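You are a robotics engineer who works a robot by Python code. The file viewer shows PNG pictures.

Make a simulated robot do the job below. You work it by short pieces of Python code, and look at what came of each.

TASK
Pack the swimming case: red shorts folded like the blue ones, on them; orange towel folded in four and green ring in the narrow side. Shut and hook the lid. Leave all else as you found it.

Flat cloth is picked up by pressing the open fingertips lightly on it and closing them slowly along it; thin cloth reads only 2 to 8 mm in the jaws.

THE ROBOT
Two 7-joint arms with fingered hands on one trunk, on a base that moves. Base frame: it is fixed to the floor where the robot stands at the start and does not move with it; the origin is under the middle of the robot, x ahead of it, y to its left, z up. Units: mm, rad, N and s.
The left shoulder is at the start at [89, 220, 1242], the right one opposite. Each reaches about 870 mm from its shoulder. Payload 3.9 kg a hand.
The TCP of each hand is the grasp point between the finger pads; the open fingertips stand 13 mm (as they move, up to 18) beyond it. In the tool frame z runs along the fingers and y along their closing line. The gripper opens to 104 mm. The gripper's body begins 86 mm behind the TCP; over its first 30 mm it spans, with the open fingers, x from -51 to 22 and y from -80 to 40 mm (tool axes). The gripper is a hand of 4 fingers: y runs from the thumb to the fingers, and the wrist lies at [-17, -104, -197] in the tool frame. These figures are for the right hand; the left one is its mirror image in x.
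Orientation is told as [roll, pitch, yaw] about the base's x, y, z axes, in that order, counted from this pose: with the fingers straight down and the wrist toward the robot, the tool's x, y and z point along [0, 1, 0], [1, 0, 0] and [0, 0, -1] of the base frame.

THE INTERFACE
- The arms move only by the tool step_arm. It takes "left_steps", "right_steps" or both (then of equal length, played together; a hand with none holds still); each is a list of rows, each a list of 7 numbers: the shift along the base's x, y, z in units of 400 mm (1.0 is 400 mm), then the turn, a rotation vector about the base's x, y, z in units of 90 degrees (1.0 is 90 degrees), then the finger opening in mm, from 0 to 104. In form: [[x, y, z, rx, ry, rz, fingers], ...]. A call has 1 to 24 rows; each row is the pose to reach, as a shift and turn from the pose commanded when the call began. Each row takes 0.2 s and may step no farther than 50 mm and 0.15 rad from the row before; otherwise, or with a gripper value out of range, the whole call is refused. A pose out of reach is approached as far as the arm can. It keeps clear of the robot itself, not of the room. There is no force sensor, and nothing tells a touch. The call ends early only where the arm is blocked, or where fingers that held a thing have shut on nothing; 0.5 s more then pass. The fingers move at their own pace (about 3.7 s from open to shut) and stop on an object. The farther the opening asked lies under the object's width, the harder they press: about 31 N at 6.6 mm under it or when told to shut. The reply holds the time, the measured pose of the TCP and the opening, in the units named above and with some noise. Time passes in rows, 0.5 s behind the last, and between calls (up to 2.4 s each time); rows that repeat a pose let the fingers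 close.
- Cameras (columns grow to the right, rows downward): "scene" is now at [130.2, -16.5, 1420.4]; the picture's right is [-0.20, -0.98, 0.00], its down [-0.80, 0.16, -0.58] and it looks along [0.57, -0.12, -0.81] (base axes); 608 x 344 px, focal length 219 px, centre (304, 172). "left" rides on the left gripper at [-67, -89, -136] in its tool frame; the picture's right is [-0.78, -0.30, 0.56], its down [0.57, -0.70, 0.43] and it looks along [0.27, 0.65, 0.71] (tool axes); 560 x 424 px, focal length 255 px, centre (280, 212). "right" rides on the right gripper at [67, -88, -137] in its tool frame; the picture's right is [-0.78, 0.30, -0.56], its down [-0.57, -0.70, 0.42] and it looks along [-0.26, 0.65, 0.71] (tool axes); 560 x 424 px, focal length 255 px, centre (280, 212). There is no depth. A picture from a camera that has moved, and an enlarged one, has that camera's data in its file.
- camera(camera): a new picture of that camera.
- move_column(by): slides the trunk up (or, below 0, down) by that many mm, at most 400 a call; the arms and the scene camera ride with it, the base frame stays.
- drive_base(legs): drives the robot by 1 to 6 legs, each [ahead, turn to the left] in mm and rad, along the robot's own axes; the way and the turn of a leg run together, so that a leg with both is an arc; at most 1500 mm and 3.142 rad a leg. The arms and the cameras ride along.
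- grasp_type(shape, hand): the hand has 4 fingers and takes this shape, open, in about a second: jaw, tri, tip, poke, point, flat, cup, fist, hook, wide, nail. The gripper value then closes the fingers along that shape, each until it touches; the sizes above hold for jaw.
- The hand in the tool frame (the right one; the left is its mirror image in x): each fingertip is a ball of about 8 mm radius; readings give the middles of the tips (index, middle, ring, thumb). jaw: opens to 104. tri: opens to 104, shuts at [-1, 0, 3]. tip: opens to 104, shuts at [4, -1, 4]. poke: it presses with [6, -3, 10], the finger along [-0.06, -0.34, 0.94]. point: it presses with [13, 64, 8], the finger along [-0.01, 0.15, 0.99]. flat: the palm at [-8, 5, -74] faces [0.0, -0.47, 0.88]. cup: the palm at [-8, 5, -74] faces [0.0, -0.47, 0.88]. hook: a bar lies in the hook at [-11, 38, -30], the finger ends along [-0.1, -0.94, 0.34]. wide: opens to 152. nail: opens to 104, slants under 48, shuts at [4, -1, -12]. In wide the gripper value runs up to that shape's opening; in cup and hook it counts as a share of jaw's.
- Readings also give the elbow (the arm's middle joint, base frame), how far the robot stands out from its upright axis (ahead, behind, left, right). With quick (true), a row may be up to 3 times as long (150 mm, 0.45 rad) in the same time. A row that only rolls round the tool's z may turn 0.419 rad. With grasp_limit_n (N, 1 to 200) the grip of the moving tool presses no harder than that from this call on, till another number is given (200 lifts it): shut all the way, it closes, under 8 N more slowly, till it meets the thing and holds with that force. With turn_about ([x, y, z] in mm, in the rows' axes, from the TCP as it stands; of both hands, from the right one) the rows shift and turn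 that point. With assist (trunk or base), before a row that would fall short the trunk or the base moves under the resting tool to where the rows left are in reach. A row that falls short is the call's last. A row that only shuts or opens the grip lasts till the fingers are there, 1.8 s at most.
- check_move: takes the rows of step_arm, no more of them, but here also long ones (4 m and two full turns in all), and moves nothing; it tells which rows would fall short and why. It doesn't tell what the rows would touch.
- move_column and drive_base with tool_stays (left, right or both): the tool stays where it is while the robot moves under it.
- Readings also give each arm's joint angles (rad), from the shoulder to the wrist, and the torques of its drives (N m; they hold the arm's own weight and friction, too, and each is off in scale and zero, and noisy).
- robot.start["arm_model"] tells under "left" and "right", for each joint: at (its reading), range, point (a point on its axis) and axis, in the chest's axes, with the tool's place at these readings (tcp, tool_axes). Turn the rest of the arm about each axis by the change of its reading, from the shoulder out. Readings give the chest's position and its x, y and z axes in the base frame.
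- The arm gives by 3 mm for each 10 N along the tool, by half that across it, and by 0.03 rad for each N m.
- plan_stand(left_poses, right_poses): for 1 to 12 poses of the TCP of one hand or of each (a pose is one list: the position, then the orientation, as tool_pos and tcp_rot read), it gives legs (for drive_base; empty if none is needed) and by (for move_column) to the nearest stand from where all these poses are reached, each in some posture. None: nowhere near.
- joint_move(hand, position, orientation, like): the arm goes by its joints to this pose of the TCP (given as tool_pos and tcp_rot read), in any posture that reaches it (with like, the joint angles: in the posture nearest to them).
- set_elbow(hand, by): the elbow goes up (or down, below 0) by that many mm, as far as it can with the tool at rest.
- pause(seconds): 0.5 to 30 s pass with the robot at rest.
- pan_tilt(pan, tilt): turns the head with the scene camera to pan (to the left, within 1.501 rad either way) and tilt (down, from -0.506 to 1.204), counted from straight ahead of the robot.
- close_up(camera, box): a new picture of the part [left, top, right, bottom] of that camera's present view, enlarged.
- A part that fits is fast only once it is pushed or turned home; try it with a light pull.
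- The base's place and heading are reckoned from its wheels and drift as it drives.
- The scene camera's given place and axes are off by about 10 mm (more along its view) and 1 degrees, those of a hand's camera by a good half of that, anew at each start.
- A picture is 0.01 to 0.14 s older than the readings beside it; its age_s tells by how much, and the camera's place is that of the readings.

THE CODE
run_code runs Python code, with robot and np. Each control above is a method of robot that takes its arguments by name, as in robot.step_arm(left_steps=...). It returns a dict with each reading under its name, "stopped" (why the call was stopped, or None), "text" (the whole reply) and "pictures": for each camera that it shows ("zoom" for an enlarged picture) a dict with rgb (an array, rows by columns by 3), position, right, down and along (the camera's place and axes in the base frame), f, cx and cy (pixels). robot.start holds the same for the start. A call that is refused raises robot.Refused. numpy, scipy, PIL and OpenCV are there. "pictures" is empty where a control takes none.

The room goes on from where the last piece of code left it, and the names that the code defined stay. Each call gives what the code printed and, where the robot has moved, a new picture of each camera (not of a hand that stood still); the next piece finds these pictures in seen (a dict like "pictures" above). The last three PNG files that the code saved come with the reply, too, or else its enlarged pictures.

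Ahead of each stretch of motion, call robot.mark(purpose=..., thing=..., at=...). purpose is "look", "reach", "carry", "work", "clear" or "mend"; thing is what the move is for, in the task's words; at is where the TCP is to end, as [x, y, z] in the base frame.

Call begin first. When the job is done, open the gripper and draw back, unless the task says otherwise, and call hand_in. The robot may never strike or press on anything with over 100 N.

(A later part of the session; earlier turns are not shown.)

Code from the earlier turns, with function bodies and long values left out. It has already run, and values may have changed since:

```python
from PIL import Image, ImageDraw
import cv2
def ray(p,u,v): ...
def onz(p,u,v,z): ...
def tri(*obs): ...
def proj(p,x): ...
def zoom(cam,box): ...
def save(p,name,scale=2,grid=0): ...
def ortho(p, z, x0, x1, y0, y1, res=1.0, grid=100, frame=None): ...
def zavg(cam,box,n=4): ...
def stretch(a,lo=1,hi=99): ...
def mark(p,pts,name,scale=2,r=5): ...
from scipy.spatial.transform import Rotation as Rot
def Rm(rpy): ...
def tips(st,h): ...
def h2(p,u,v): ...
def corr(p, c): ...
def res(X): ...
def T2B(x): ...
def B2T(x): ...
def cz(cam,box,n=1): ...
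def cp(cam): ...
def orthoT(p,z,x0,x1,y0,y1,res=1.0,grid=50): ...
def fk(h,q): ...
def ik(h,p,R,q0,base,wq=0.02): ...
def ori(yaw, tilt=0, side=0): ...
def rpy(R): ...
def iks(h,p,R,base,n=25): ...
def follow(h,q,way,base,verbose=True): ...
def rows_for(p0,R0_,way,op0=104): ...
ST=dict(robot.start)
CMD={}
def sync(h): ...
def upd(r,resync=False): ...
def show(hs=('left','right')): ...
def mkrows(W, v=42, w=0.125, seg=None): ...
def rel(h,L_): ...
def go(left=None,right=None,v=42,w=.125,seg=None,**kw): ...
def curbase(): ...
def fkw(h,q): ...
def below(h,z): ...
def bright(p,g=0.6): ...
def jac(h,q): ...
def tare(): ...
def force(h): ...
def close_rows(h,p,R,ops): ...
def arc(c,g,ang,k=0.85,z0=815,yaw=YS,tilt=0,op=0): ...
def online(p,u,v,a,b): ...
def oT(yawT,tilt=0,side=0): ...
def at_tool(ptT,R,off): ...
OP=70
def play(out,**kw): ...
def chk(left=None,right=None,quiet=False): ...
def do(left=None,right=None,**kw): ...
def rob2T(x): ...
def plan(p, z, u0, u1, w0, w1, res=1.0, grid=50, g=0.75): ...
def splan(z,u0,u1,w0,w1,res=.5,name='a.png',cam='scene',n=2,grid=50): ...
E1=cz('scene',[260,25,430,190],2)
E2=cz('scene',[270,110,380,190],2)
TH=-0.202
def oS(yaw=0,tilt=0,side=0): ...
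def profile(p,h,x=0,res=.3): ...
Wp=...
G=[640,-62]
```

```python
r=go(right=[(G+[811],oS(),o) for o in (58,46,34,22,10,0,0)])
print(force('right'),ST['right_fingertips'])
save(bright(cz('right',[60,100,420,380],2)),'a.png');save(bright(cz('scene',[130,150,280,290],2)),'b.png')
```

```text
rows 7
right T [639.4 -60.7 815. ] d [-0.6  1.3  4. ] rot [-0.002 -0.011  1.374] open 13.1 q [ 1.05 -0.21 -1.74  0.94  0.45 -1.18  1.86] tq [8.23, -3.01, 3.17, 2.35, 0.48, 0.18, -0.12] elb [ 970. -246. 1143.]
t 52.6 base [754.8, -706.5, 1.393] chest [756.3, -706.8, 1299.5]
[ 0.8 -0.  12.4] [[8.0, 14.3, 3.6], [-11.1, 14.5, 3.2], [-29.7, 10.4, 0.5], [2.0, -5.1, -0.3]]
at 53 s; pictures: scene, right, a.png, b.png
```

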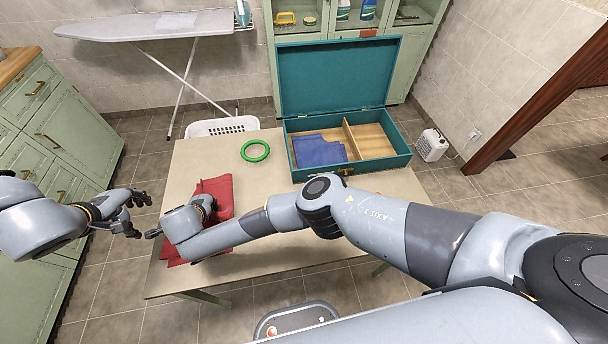

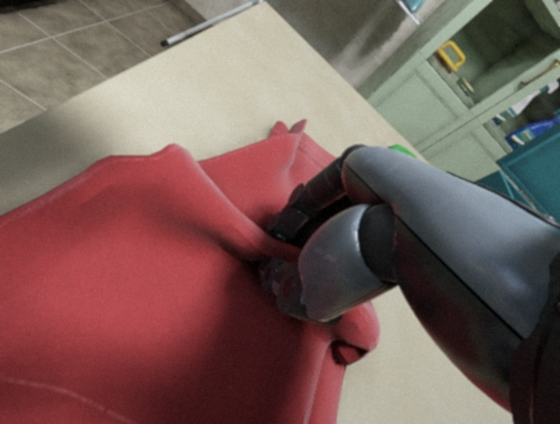

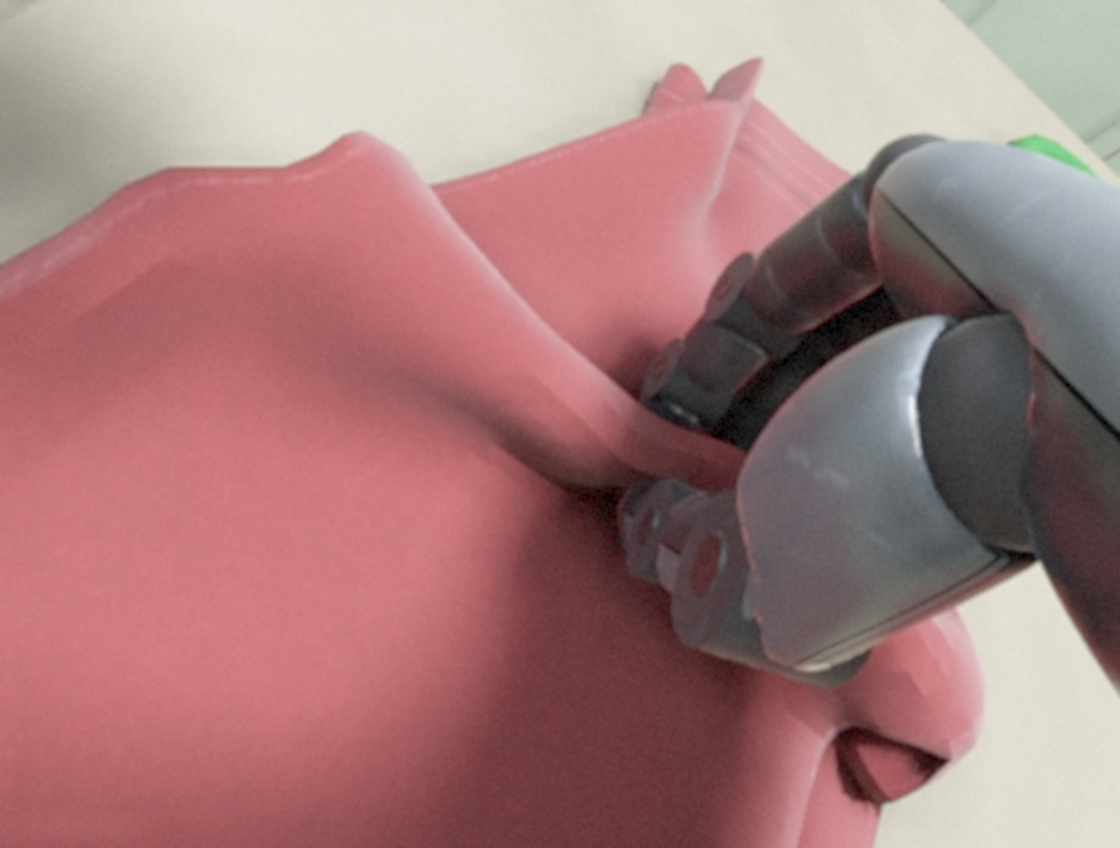

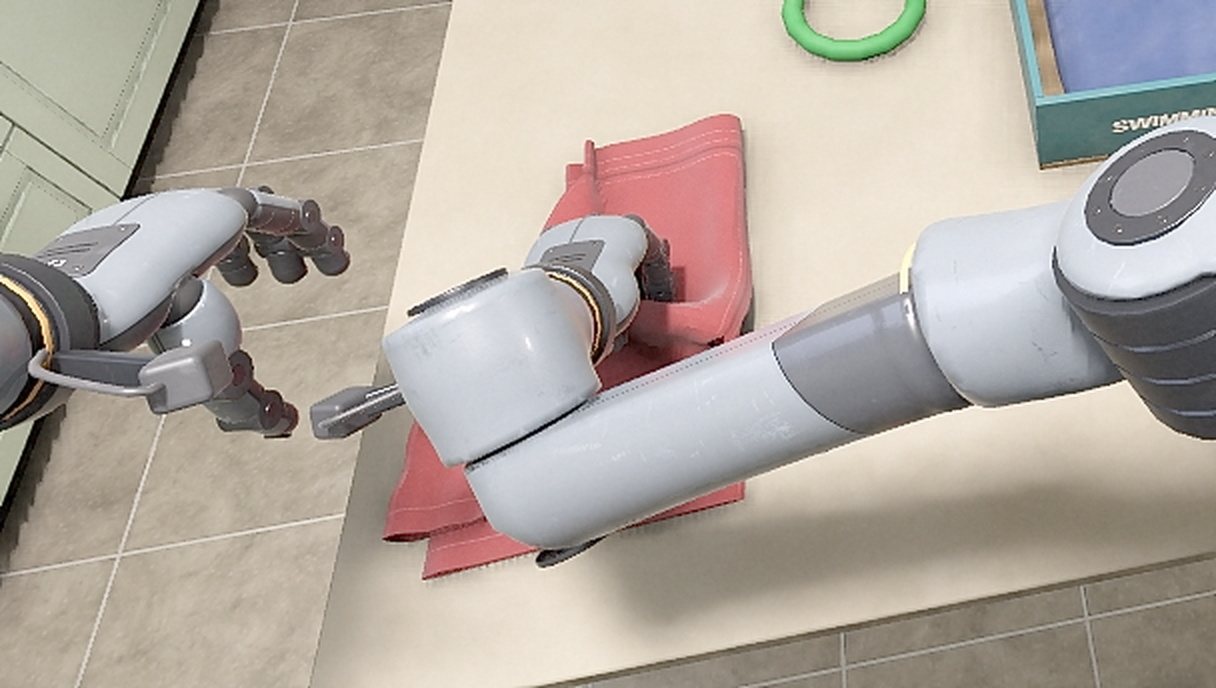

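```python
robot.mark(purpose='carry',thing='red shorts',at=T2B([1098,100,836]).tolist())
RLh=CMD['left'][1]
r=do(left=[([450,-150,970],RLh,OP),([420,-180,970],RLh,OP)],right=[(G+[850],oS(),0),([650,-62,960],oS(),0)],seg=[3,6])
save(bright(cz('left',[260,0,560,300],2)),'a.png');save(bright(cz('scene',[130,130,300,290],2)),'b.png')
```

```text
rows 9
left T [ 419.1 -180.   969.7] d [-0.9  0.  -0.3] rot [-0.003  0.005  1.403] open 69.4 q [-0.19  2.28 -0.67  2.03 -2.04 -0.08 -2.17] tq [3.94, 10.4, 5.65, -1.36, 0.22, -0.15, -0.25] elb [ 424. -445. 1469.]
right T [649.6 -62.4 960.7] d [-0.4 -0.4  0.7] rot [-0.002 -0.004  1.372] open 7.9 q [ 1.33  0.04 -1.58  1.46  0.64 -1.46  1.88] tq [15.61, 0.89, 8.52, 1.39, -1.26, -0.25, -0.01] elb [1011. -183. 1221.]
t 57.5 base [754.8, -706.5, 1.393] chest [755.9, -705.7, 1299.9]
at 59 s; pictures: scene, right, left, a.png, b.png
```

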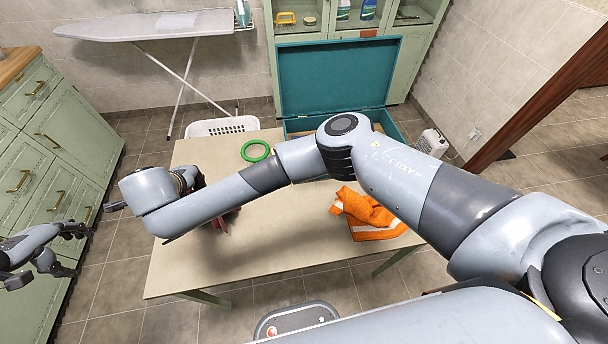

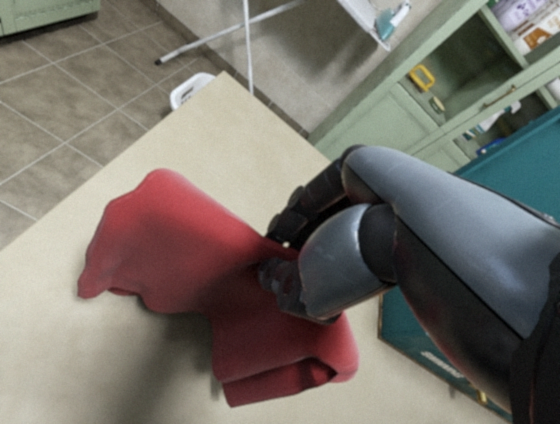

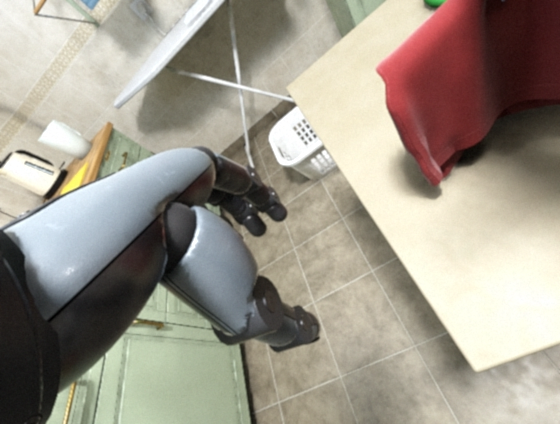

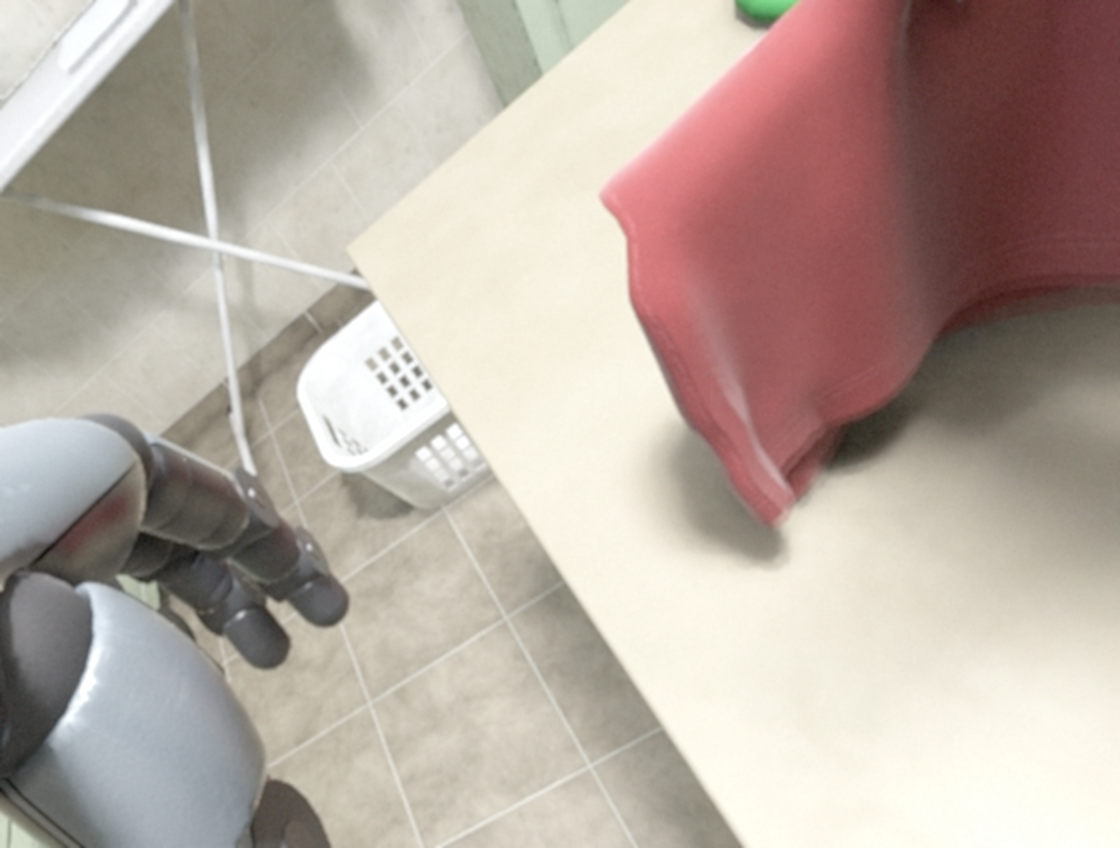

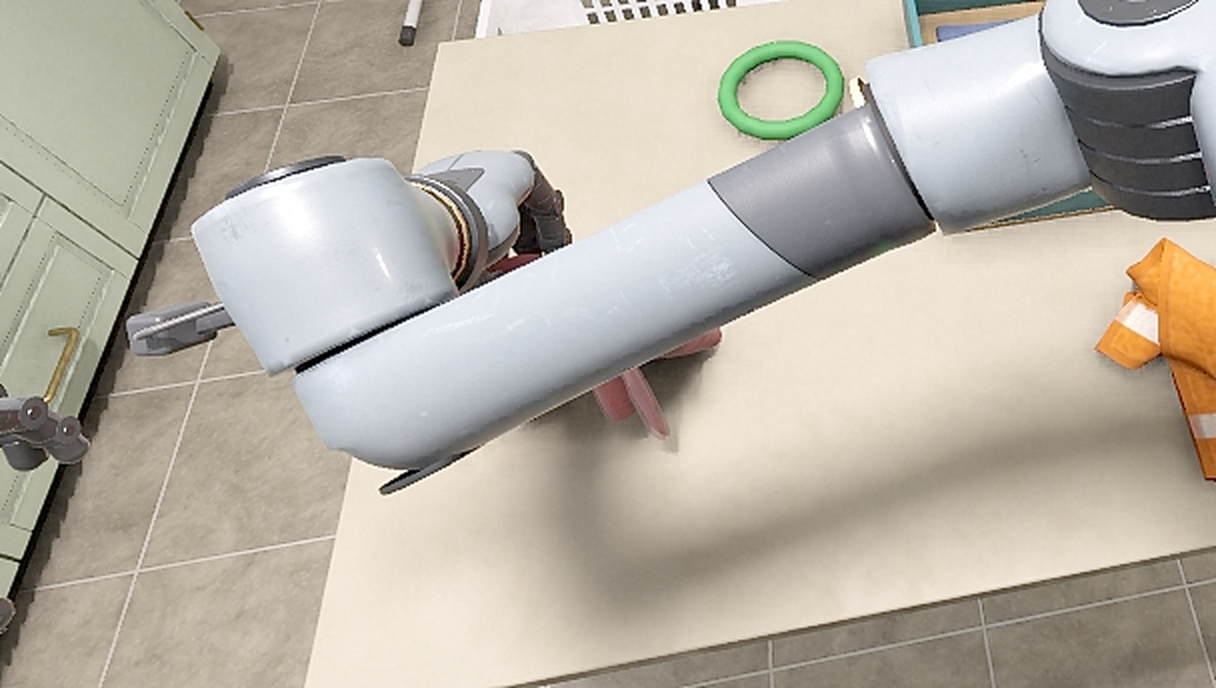

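```python
r=do(right=[([700,-40,1060],oS(),0),([880,60,1100],oS(),0),([1098,200,1095],oS(),0)],v=35)
save(bright(cz('right',[60,100,420,424],2)),'a.png');save(bright(cz('scene',[250,40,430,200],2)),'b.png')
```

```text
rows 18
right T [1097.2  200.2 1095.2] d [-0.8  0.2  0.2] rot [ 0.    -0.002  1.372] open 7.8 q [ 1.24  1.04 -1.24  1.49  1.06 -1.01  0.89] tq [19.66, 6.94, 9.27, -0.05, -1.22, 0.57, 0.07] elb [1278. -216. 1300.]
t 64.1 base [754.8, -706.5, 1.393] chest [755.6, -705.7, 1297.1]
at 65 s; pictures: scene, right, a.png, b.png
```

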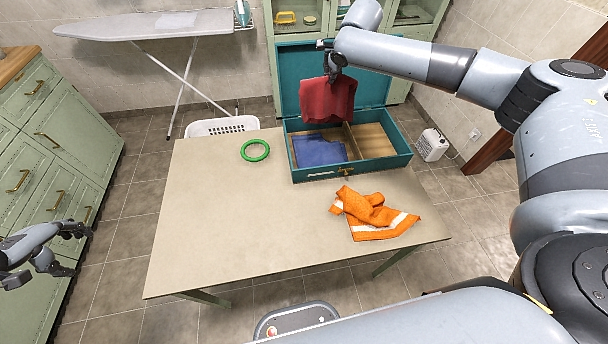

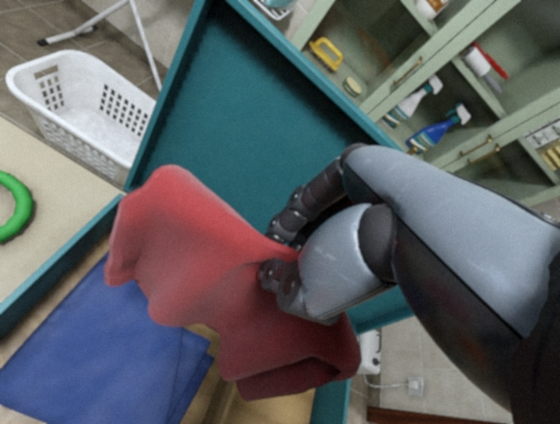

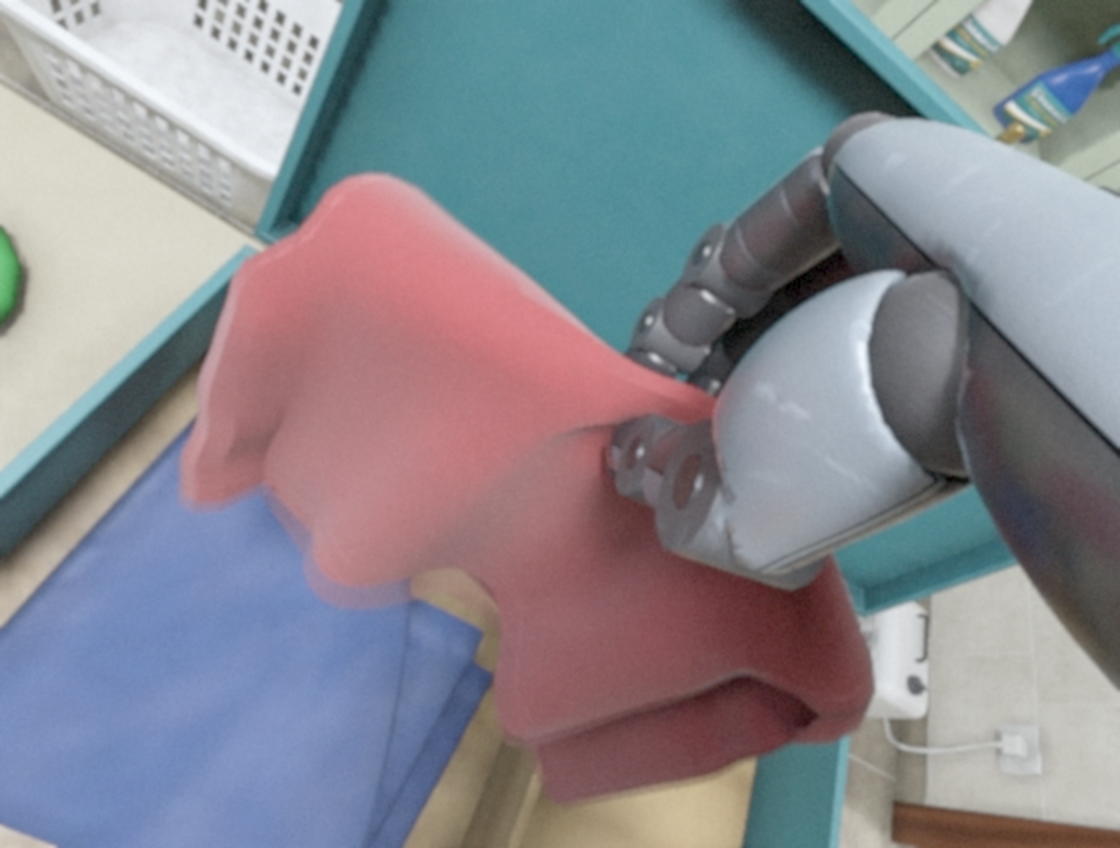

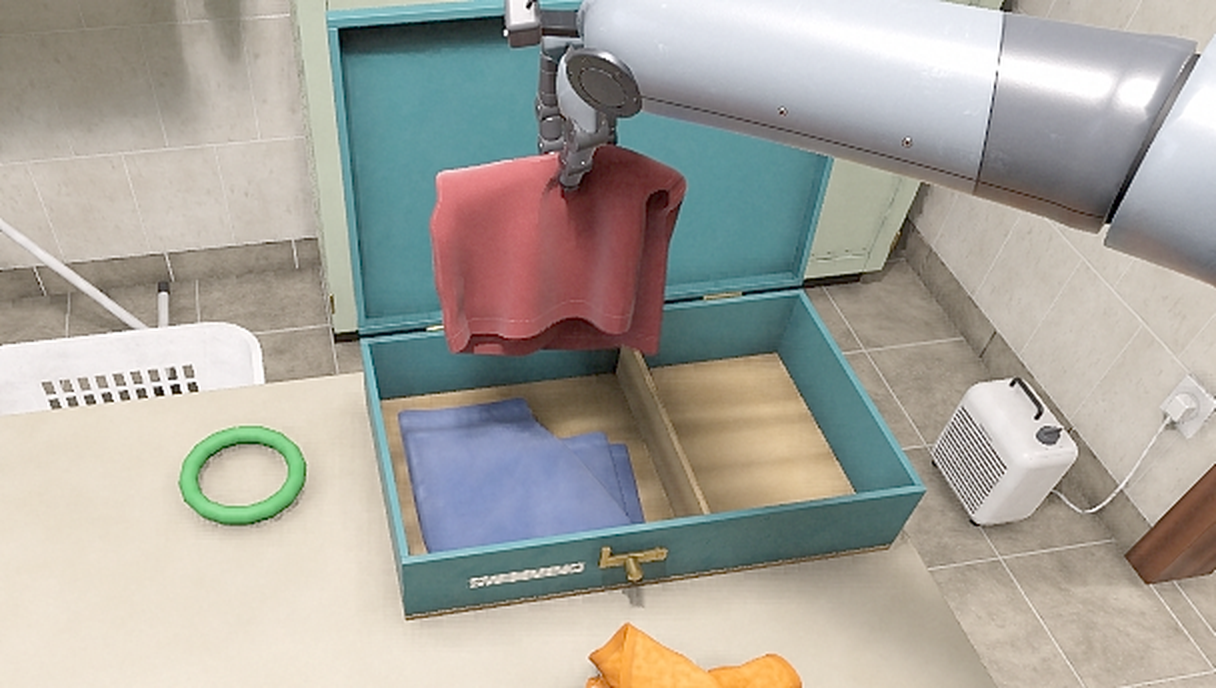

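```python
Fr=cz('right',[60,100,420,424],1);Fs=cz('scene',[250,40,430,200],1)
def t2(*o): 
    x,e=tri(*[(p,u/2,v/2) for p,u,v in o]);return B2T(x).round(),e
print('bottom leg inner',t2((Fs,656,354),(Fr,552,803)))
print('top leg inner',t2((Fs,628,333),(Fr,515,738)))
print('top leg outer',t2((Fs,452,351),(Fr,188,502)))
print('fold L',t2((Fs,440,172),(Fr,355,180)))
print('fold R',t2((Fs,686,185),(Fr,868,700)))
print('lid TL',[B2T(onz(Fs,328/2,16/2,z)).round() for z in (1130,1145,1160)])
print('hinge L',t2((Fs,361,339),(Fr,248,247)))
save(bright(cz('scene',[285,60,375,135],3)),'a.png')
```

```text
bottom leg inner (array([1166.,  129.,  975.]), [2.7, 2.7])
top leg inner (array([1141.,  139.,  991.]), [5.1, 5.1])
top leg outer (array([1009.,  160.,  975.]), [1.4, 1.4])
fold L (array([1006.,  204., 1104.]), [0.3, 0.3])
fold R (array([1178.,  167., 1098.]), [1.9, 1.9])
lid TL [array([ 948.,  395., 1130.]), array([ 946.,  362., 1145.]), array([ 944.,  328., 1160.])]
hinge L (array([946., 287., 889.]), [1.4, 1.4])
at 68 s; pictures: a.png
```

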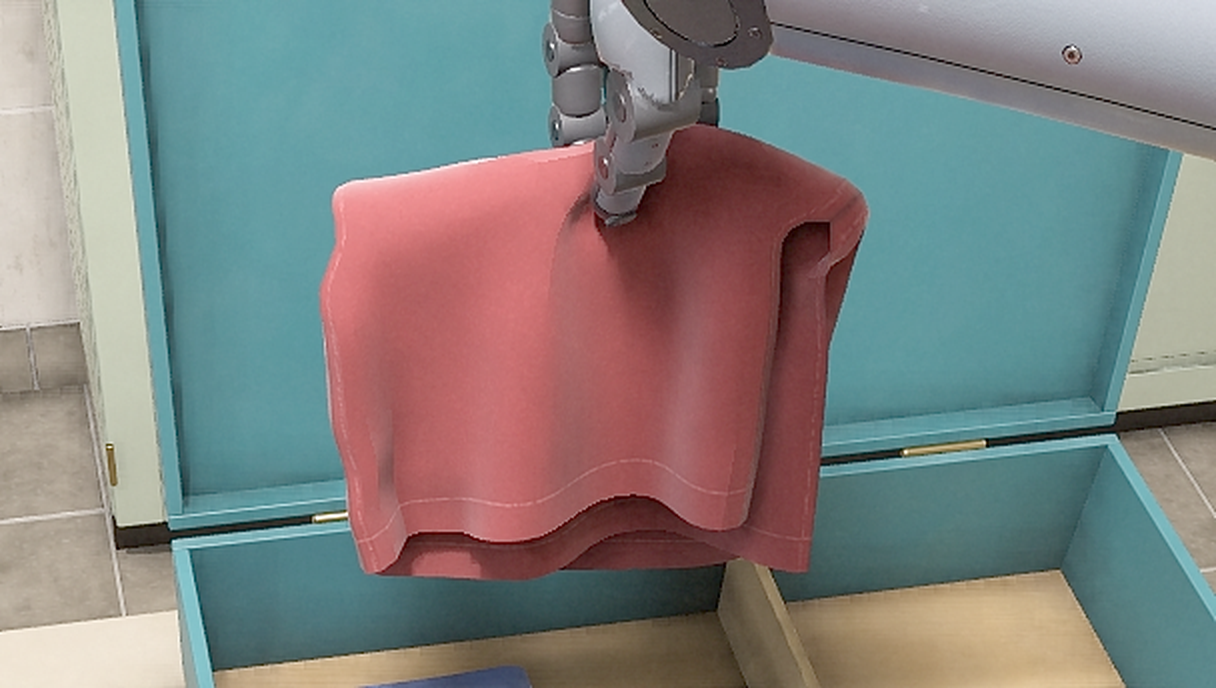

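```python
r=do(right=[([1098,205,1010],oS(.04,.1),0),([1098,235,972],oS(.05,.35),0),([1098,250,945],oS(.05,.5),0)],v=25)
Fr=cz('right',[40,100,420,424],2);Fs=cz('scene',[270,80,390,190],2)
save(bright(Fr),'a.png');save(bright(Fs),'b.png')
```

```text
rows 9
right T [1097.8  250.1  945.2] d [-0.2  0.1  0.2] rot [ 0.004 -0.497  1.414] open 6.7 q [ 0.74  0.72 -1.01  1.09 -0.22 -0.4   1.52] tq [17.33, 5.91, 7.13, 2.77, -0.46, 0.23, 0.09] elb [1244. -251. 1148.]
t 70.1 base [754.8, -706.5, 1.393] chest [756.1, -705.5, 1299.3]
at 70 s; pictures: scene, right, a.png, b.png
```

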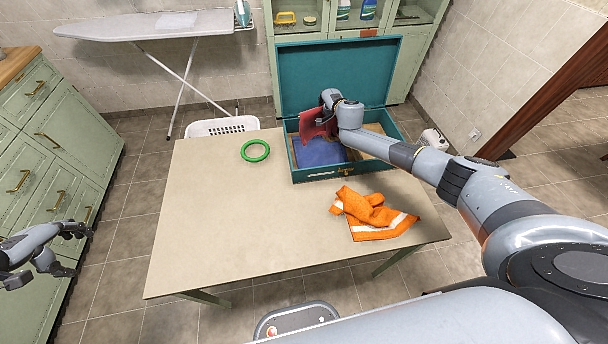

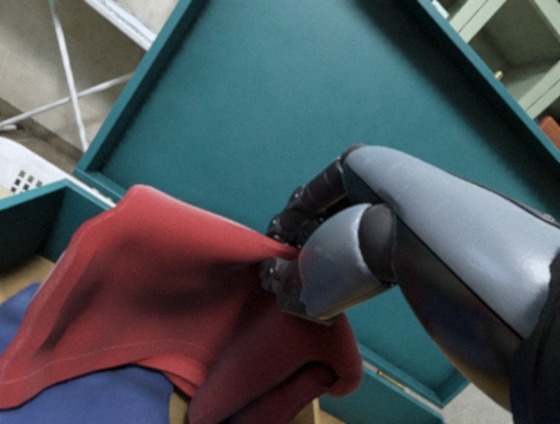

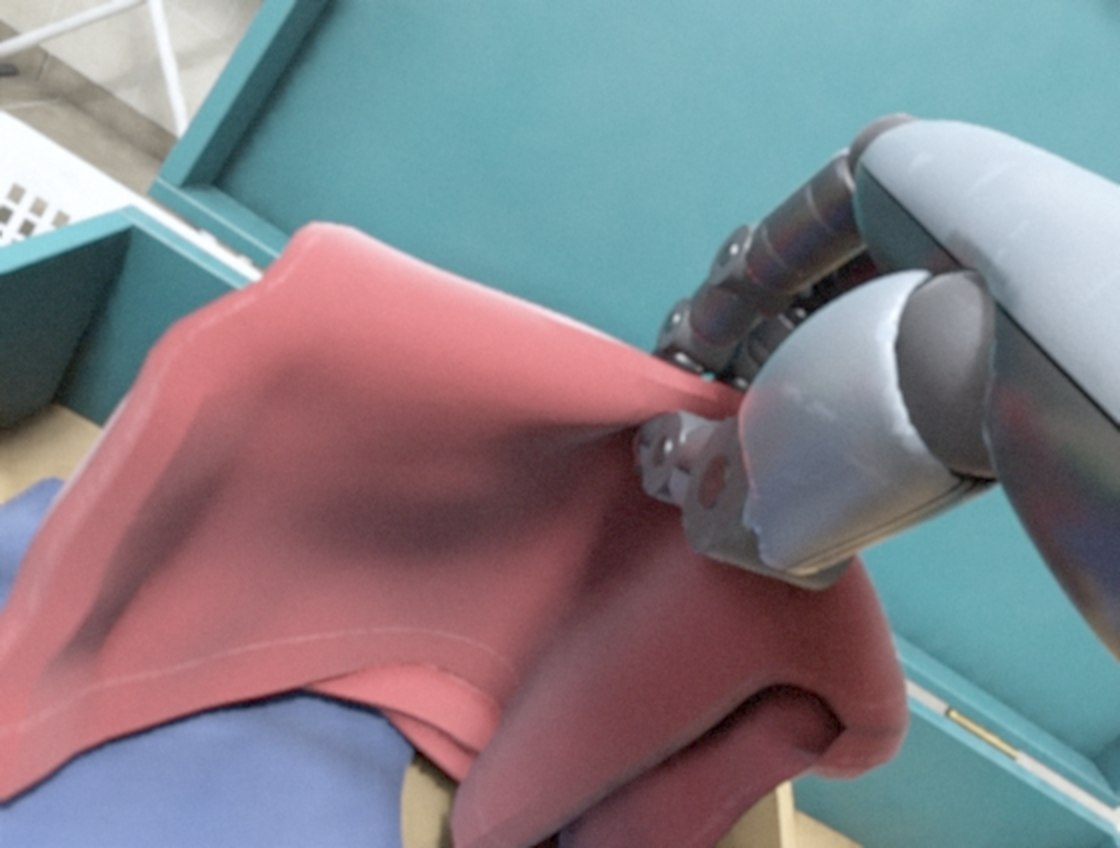

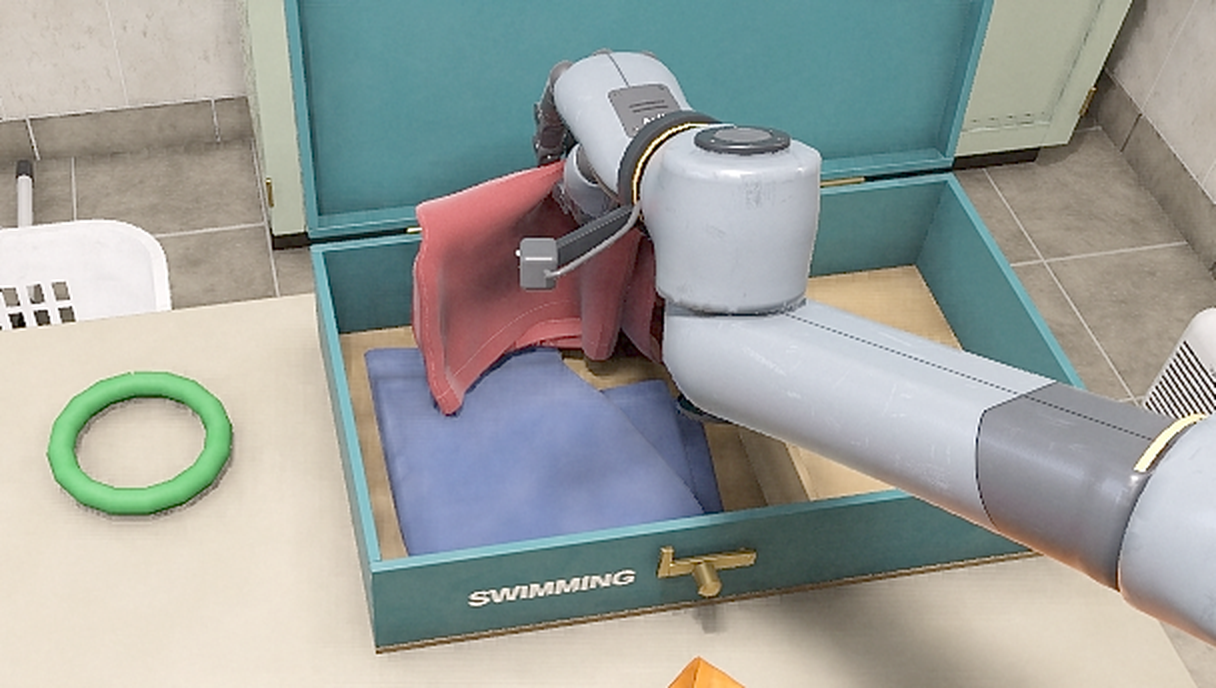

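```python
r=do(right=[([1102,200,943],oS(.05,.5),0),([1106,150,925],oS(.05,.5),0)],v=18)
Fr=cz('right',[0,100,420,424],2);Fs=cz('scene',[270,80,390,190],2)
save(bright(Fr),'a.png');save(bright(Fs),'b.png')
```

```text
rows 6
right T [1106.   150.   924.9] d [-0.   0.  -0.1] rot [ 0.005 -0.501  1.412] open 5.5 q [ 0.46  0.91 -0.95  1.5  -0.41 -0.55  1.65] tq [13.78, 6.53, 8.19, 3.77, -0.46, -0.03, 0.0] elb [1302. -322. 1138.]
t 72.0 base [754.8, -706.5, 1.393] chest [756.2, -705.9, 1300.2]
at 73 s; pictures: scene, right, a.png, b.png
```

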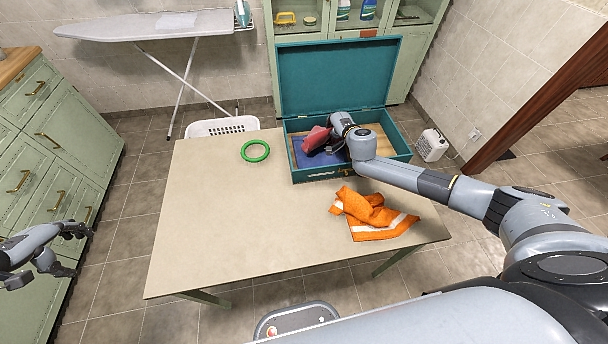

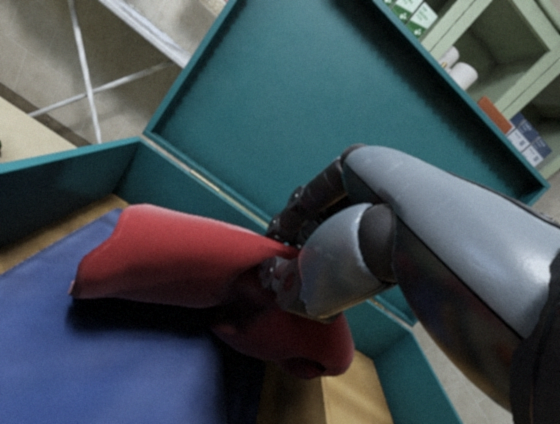

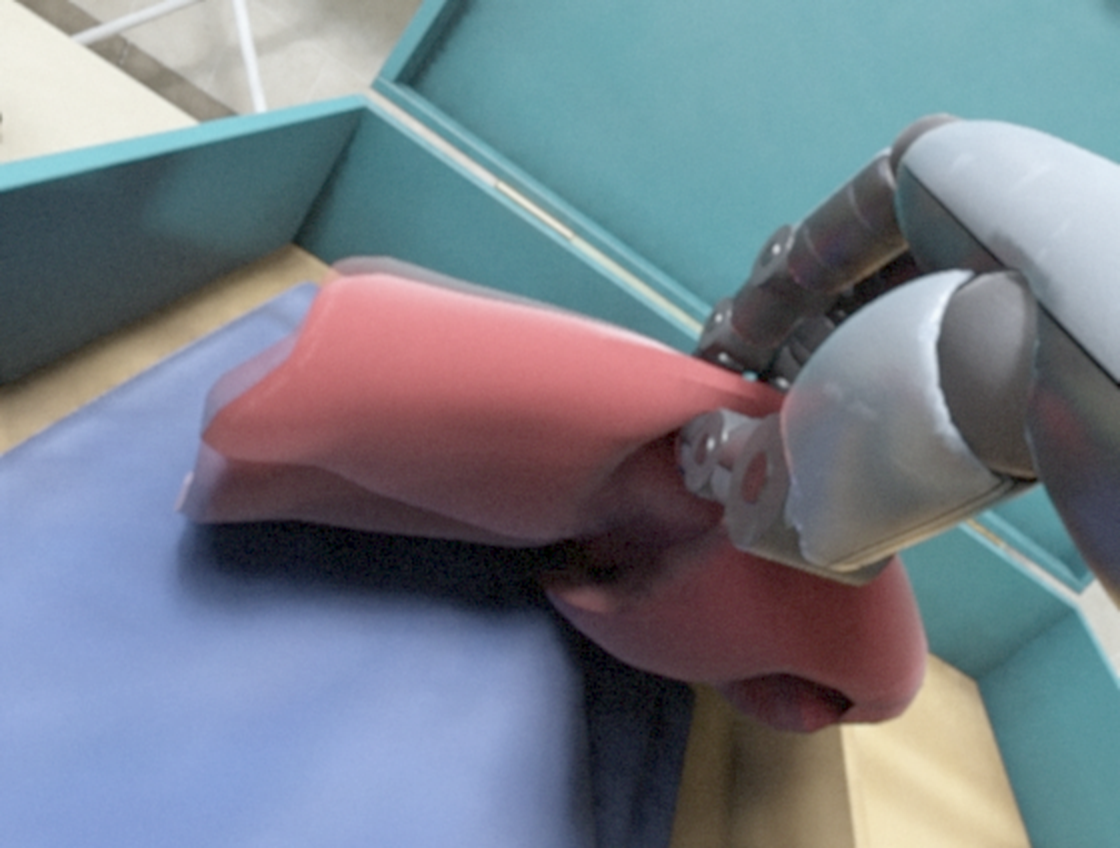

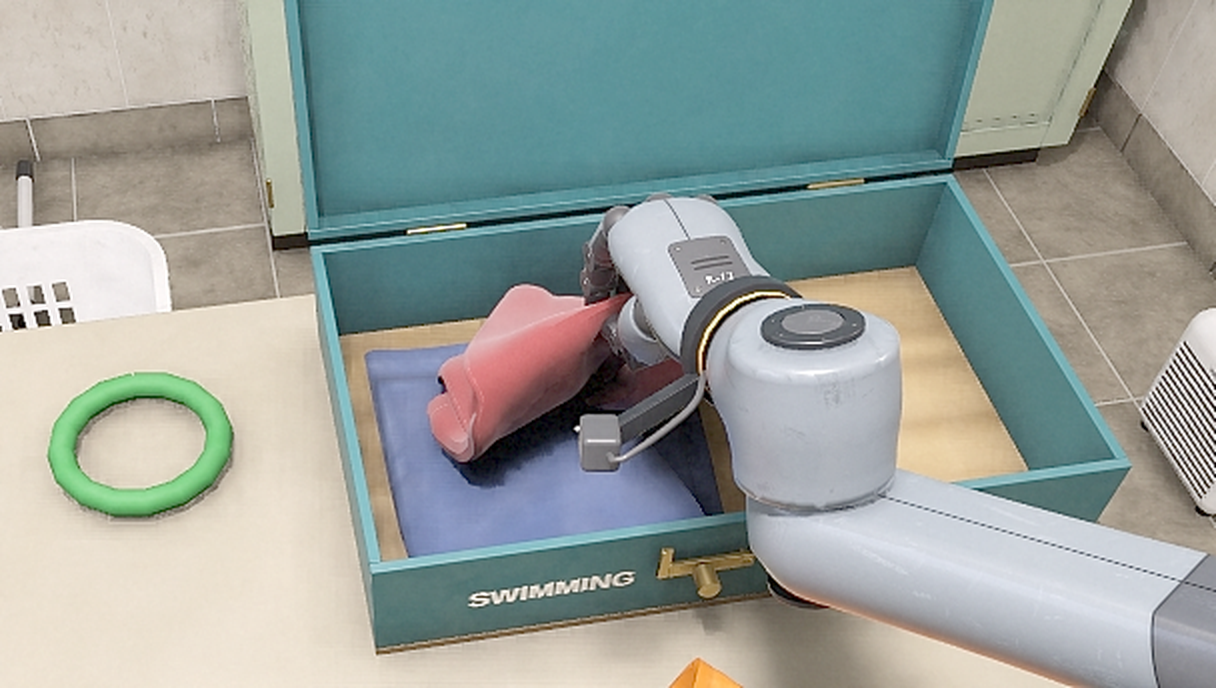

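```python
Fs=cz('scene',[295,115,345,160],4);save(bright(Fs),'a.png')
Fr=cz('right',[50,170,290,350],4);save(bright(Fr,.5),'b.png')
print(ST['right_fingertips'])
```

```text
[[7.8, 13.6, 5.2], [-10.9, 12.7, 5.1], [-30.3, 6.0, 1.4], [1.8, -5.0, 0.6]]
at 73 s; pictures: a.png, b.png
```

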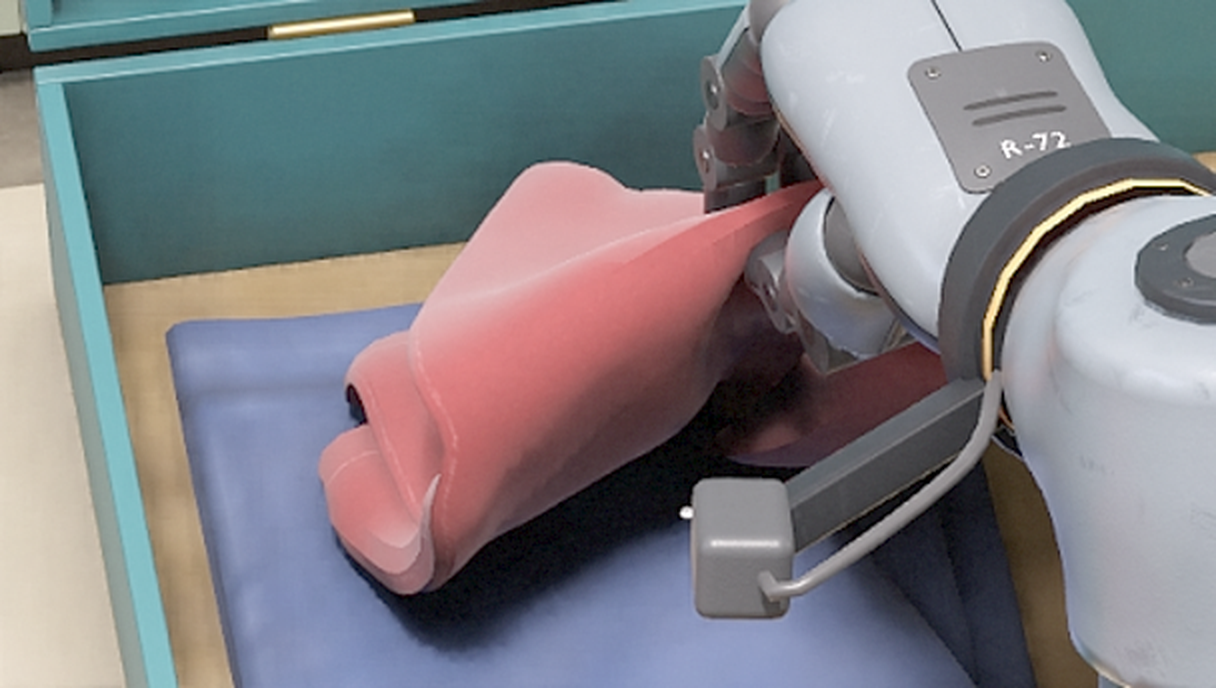

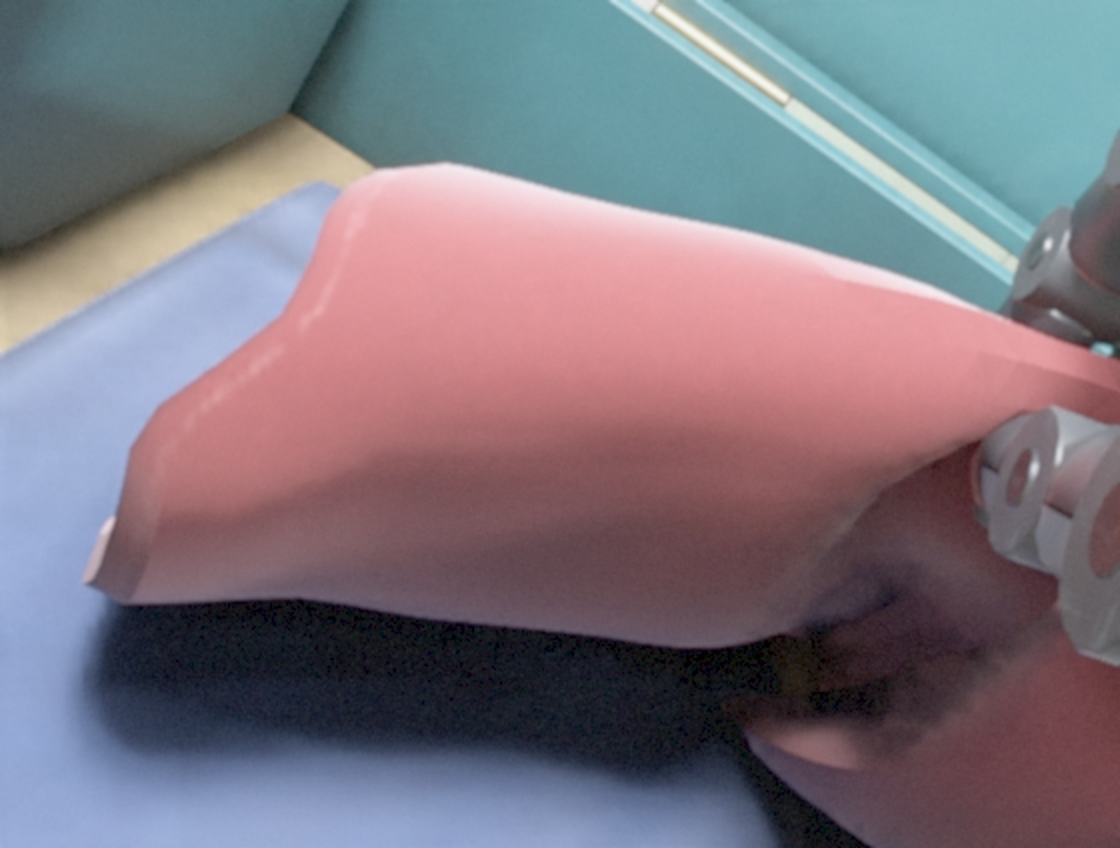

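```python
r=do(right=[([1104,112,895],oS(.05,.42),0),([1100,100,862],oS(.05,.3),0)],v=16)
Fs=cz('scene',[285,105,375,185],3);save(bright(Fs),'a.png')
Fr=cz('right',[0,100,420,424],2);save(bright(Fr,.5),'b.png')
```

```text
rows 7
right T [1099.2   99.3  862.2] d [-0.8 -0.7  0.2] rot [ 0.002 -0.301  1.413] open 5.2 q [ 0.45  0.93 -1.06  1.56 -0.18 -0.62  1.52] tq [12.88, 5.9, 7.54, 3.52, -0.76, 0.26, 0.04] elb [1306. -328. 1138.]
t 74.5 base [754.8, -706.5, 1.393] chest [756.1, -705.6, 1300.1]
at 75 s; pictures: scene, right, a.png, b.png
```

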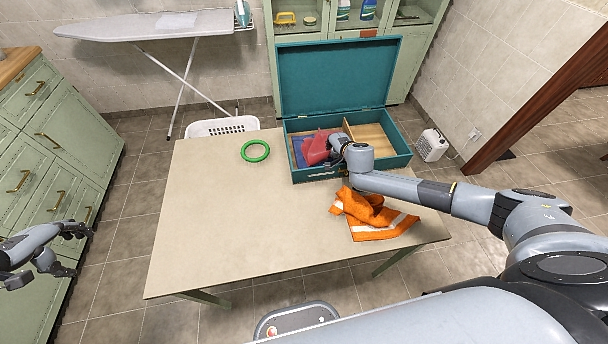

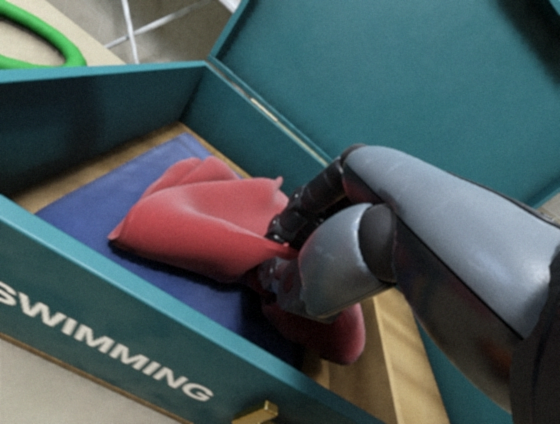

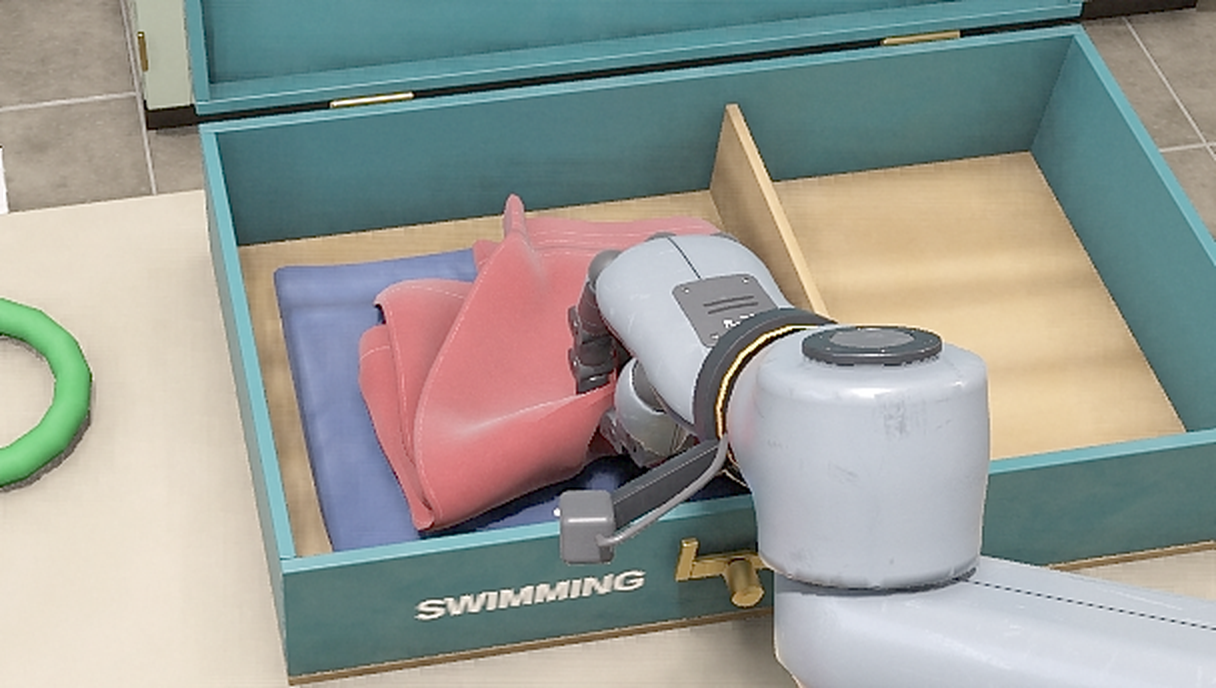

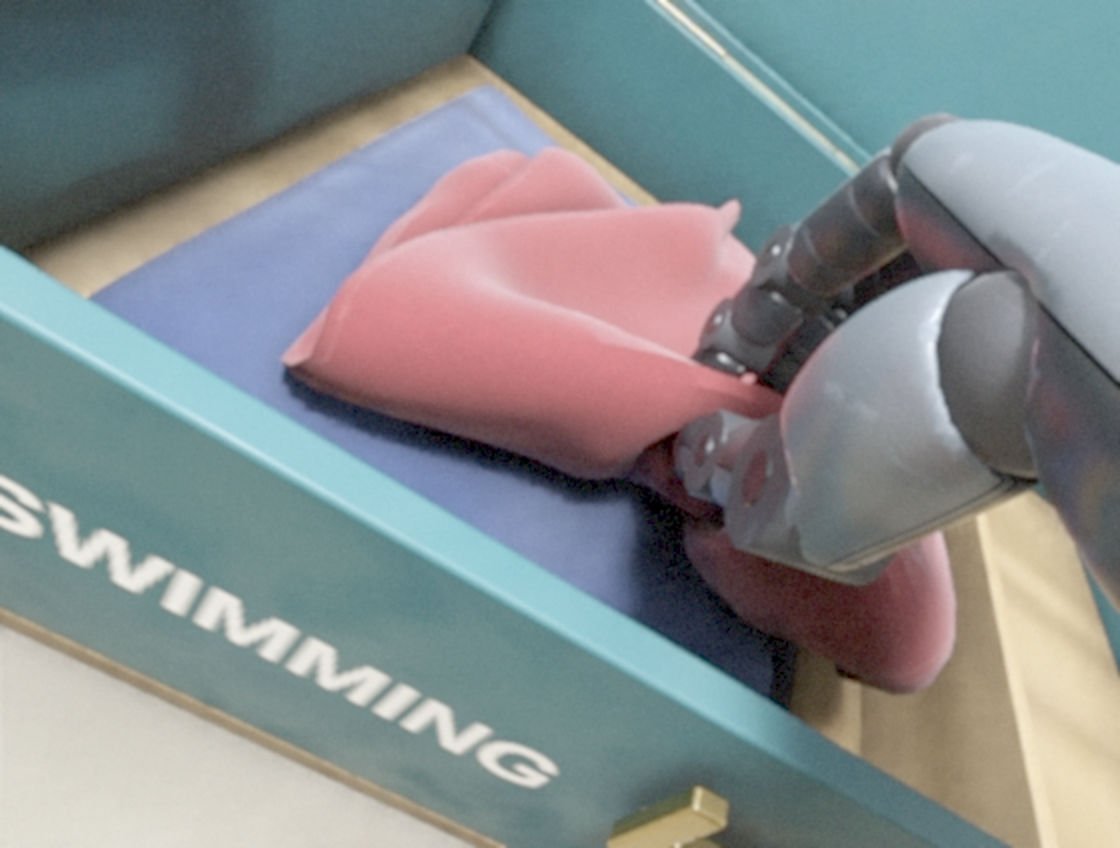

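```python
r=do(right=[([1090,92,848],oS(.05,.22),0),([1090,94,845],oS(.05,.2),24)],seg=[3,1])
robot.mark(purpose='clear',thing='red shorts',at=T2B([1230,-40,990]).tolist())
r=do(right=[([1090,94,846],oS(.05,.2),27),([1090,90,900],oS(.05,.2),40),([1140,40,970],oS(0,.1),40),([1300,-80,990],oS(0,0),40)],seg=[1,3,3,5])
Fs=cz('scene',[285,105,375,185],3);save(bright(Fs),'a.png')
splan(818,930,1420,0,330,res=.4,name='b.png')
```

```text
rows 4
right T [1089.1   93.8  845.1] d [-0.9 -0.2  0.1] rot [ 0.002 -0.199  1.421] open 21.4 q [ 0.53  0.92 -1.15  1.54 -0.01 -0.65  1.44] tq [13.32, 6.66, 7.13, 3.18, -0.67, 0.06, 0.02] elb [1301. -309. 1146.]
t 75.8 base [754.8, -706.5, 1.393] chest [756.0, -705.9, 1300.3]
rows 12
right T [1300.2  -80.3  990.1] d [ 0.2 -0.3  0.1] rot [0.002 0.003 1.365] open 38.0 q [ 0.3   2.05 -1.1   2.19  0.33 -0.24  1.56] tq [6.36, 10.76, 6.23, -0.91, -0.13, 0.01, 0.02] elb [1370. -445. 1414.]
t 79.0 base [754.8, -706.5, 1.393] chest [756.1, -705.2, 1300.2]
at 79 s; pictures: scene, right, a.png, b.png
```

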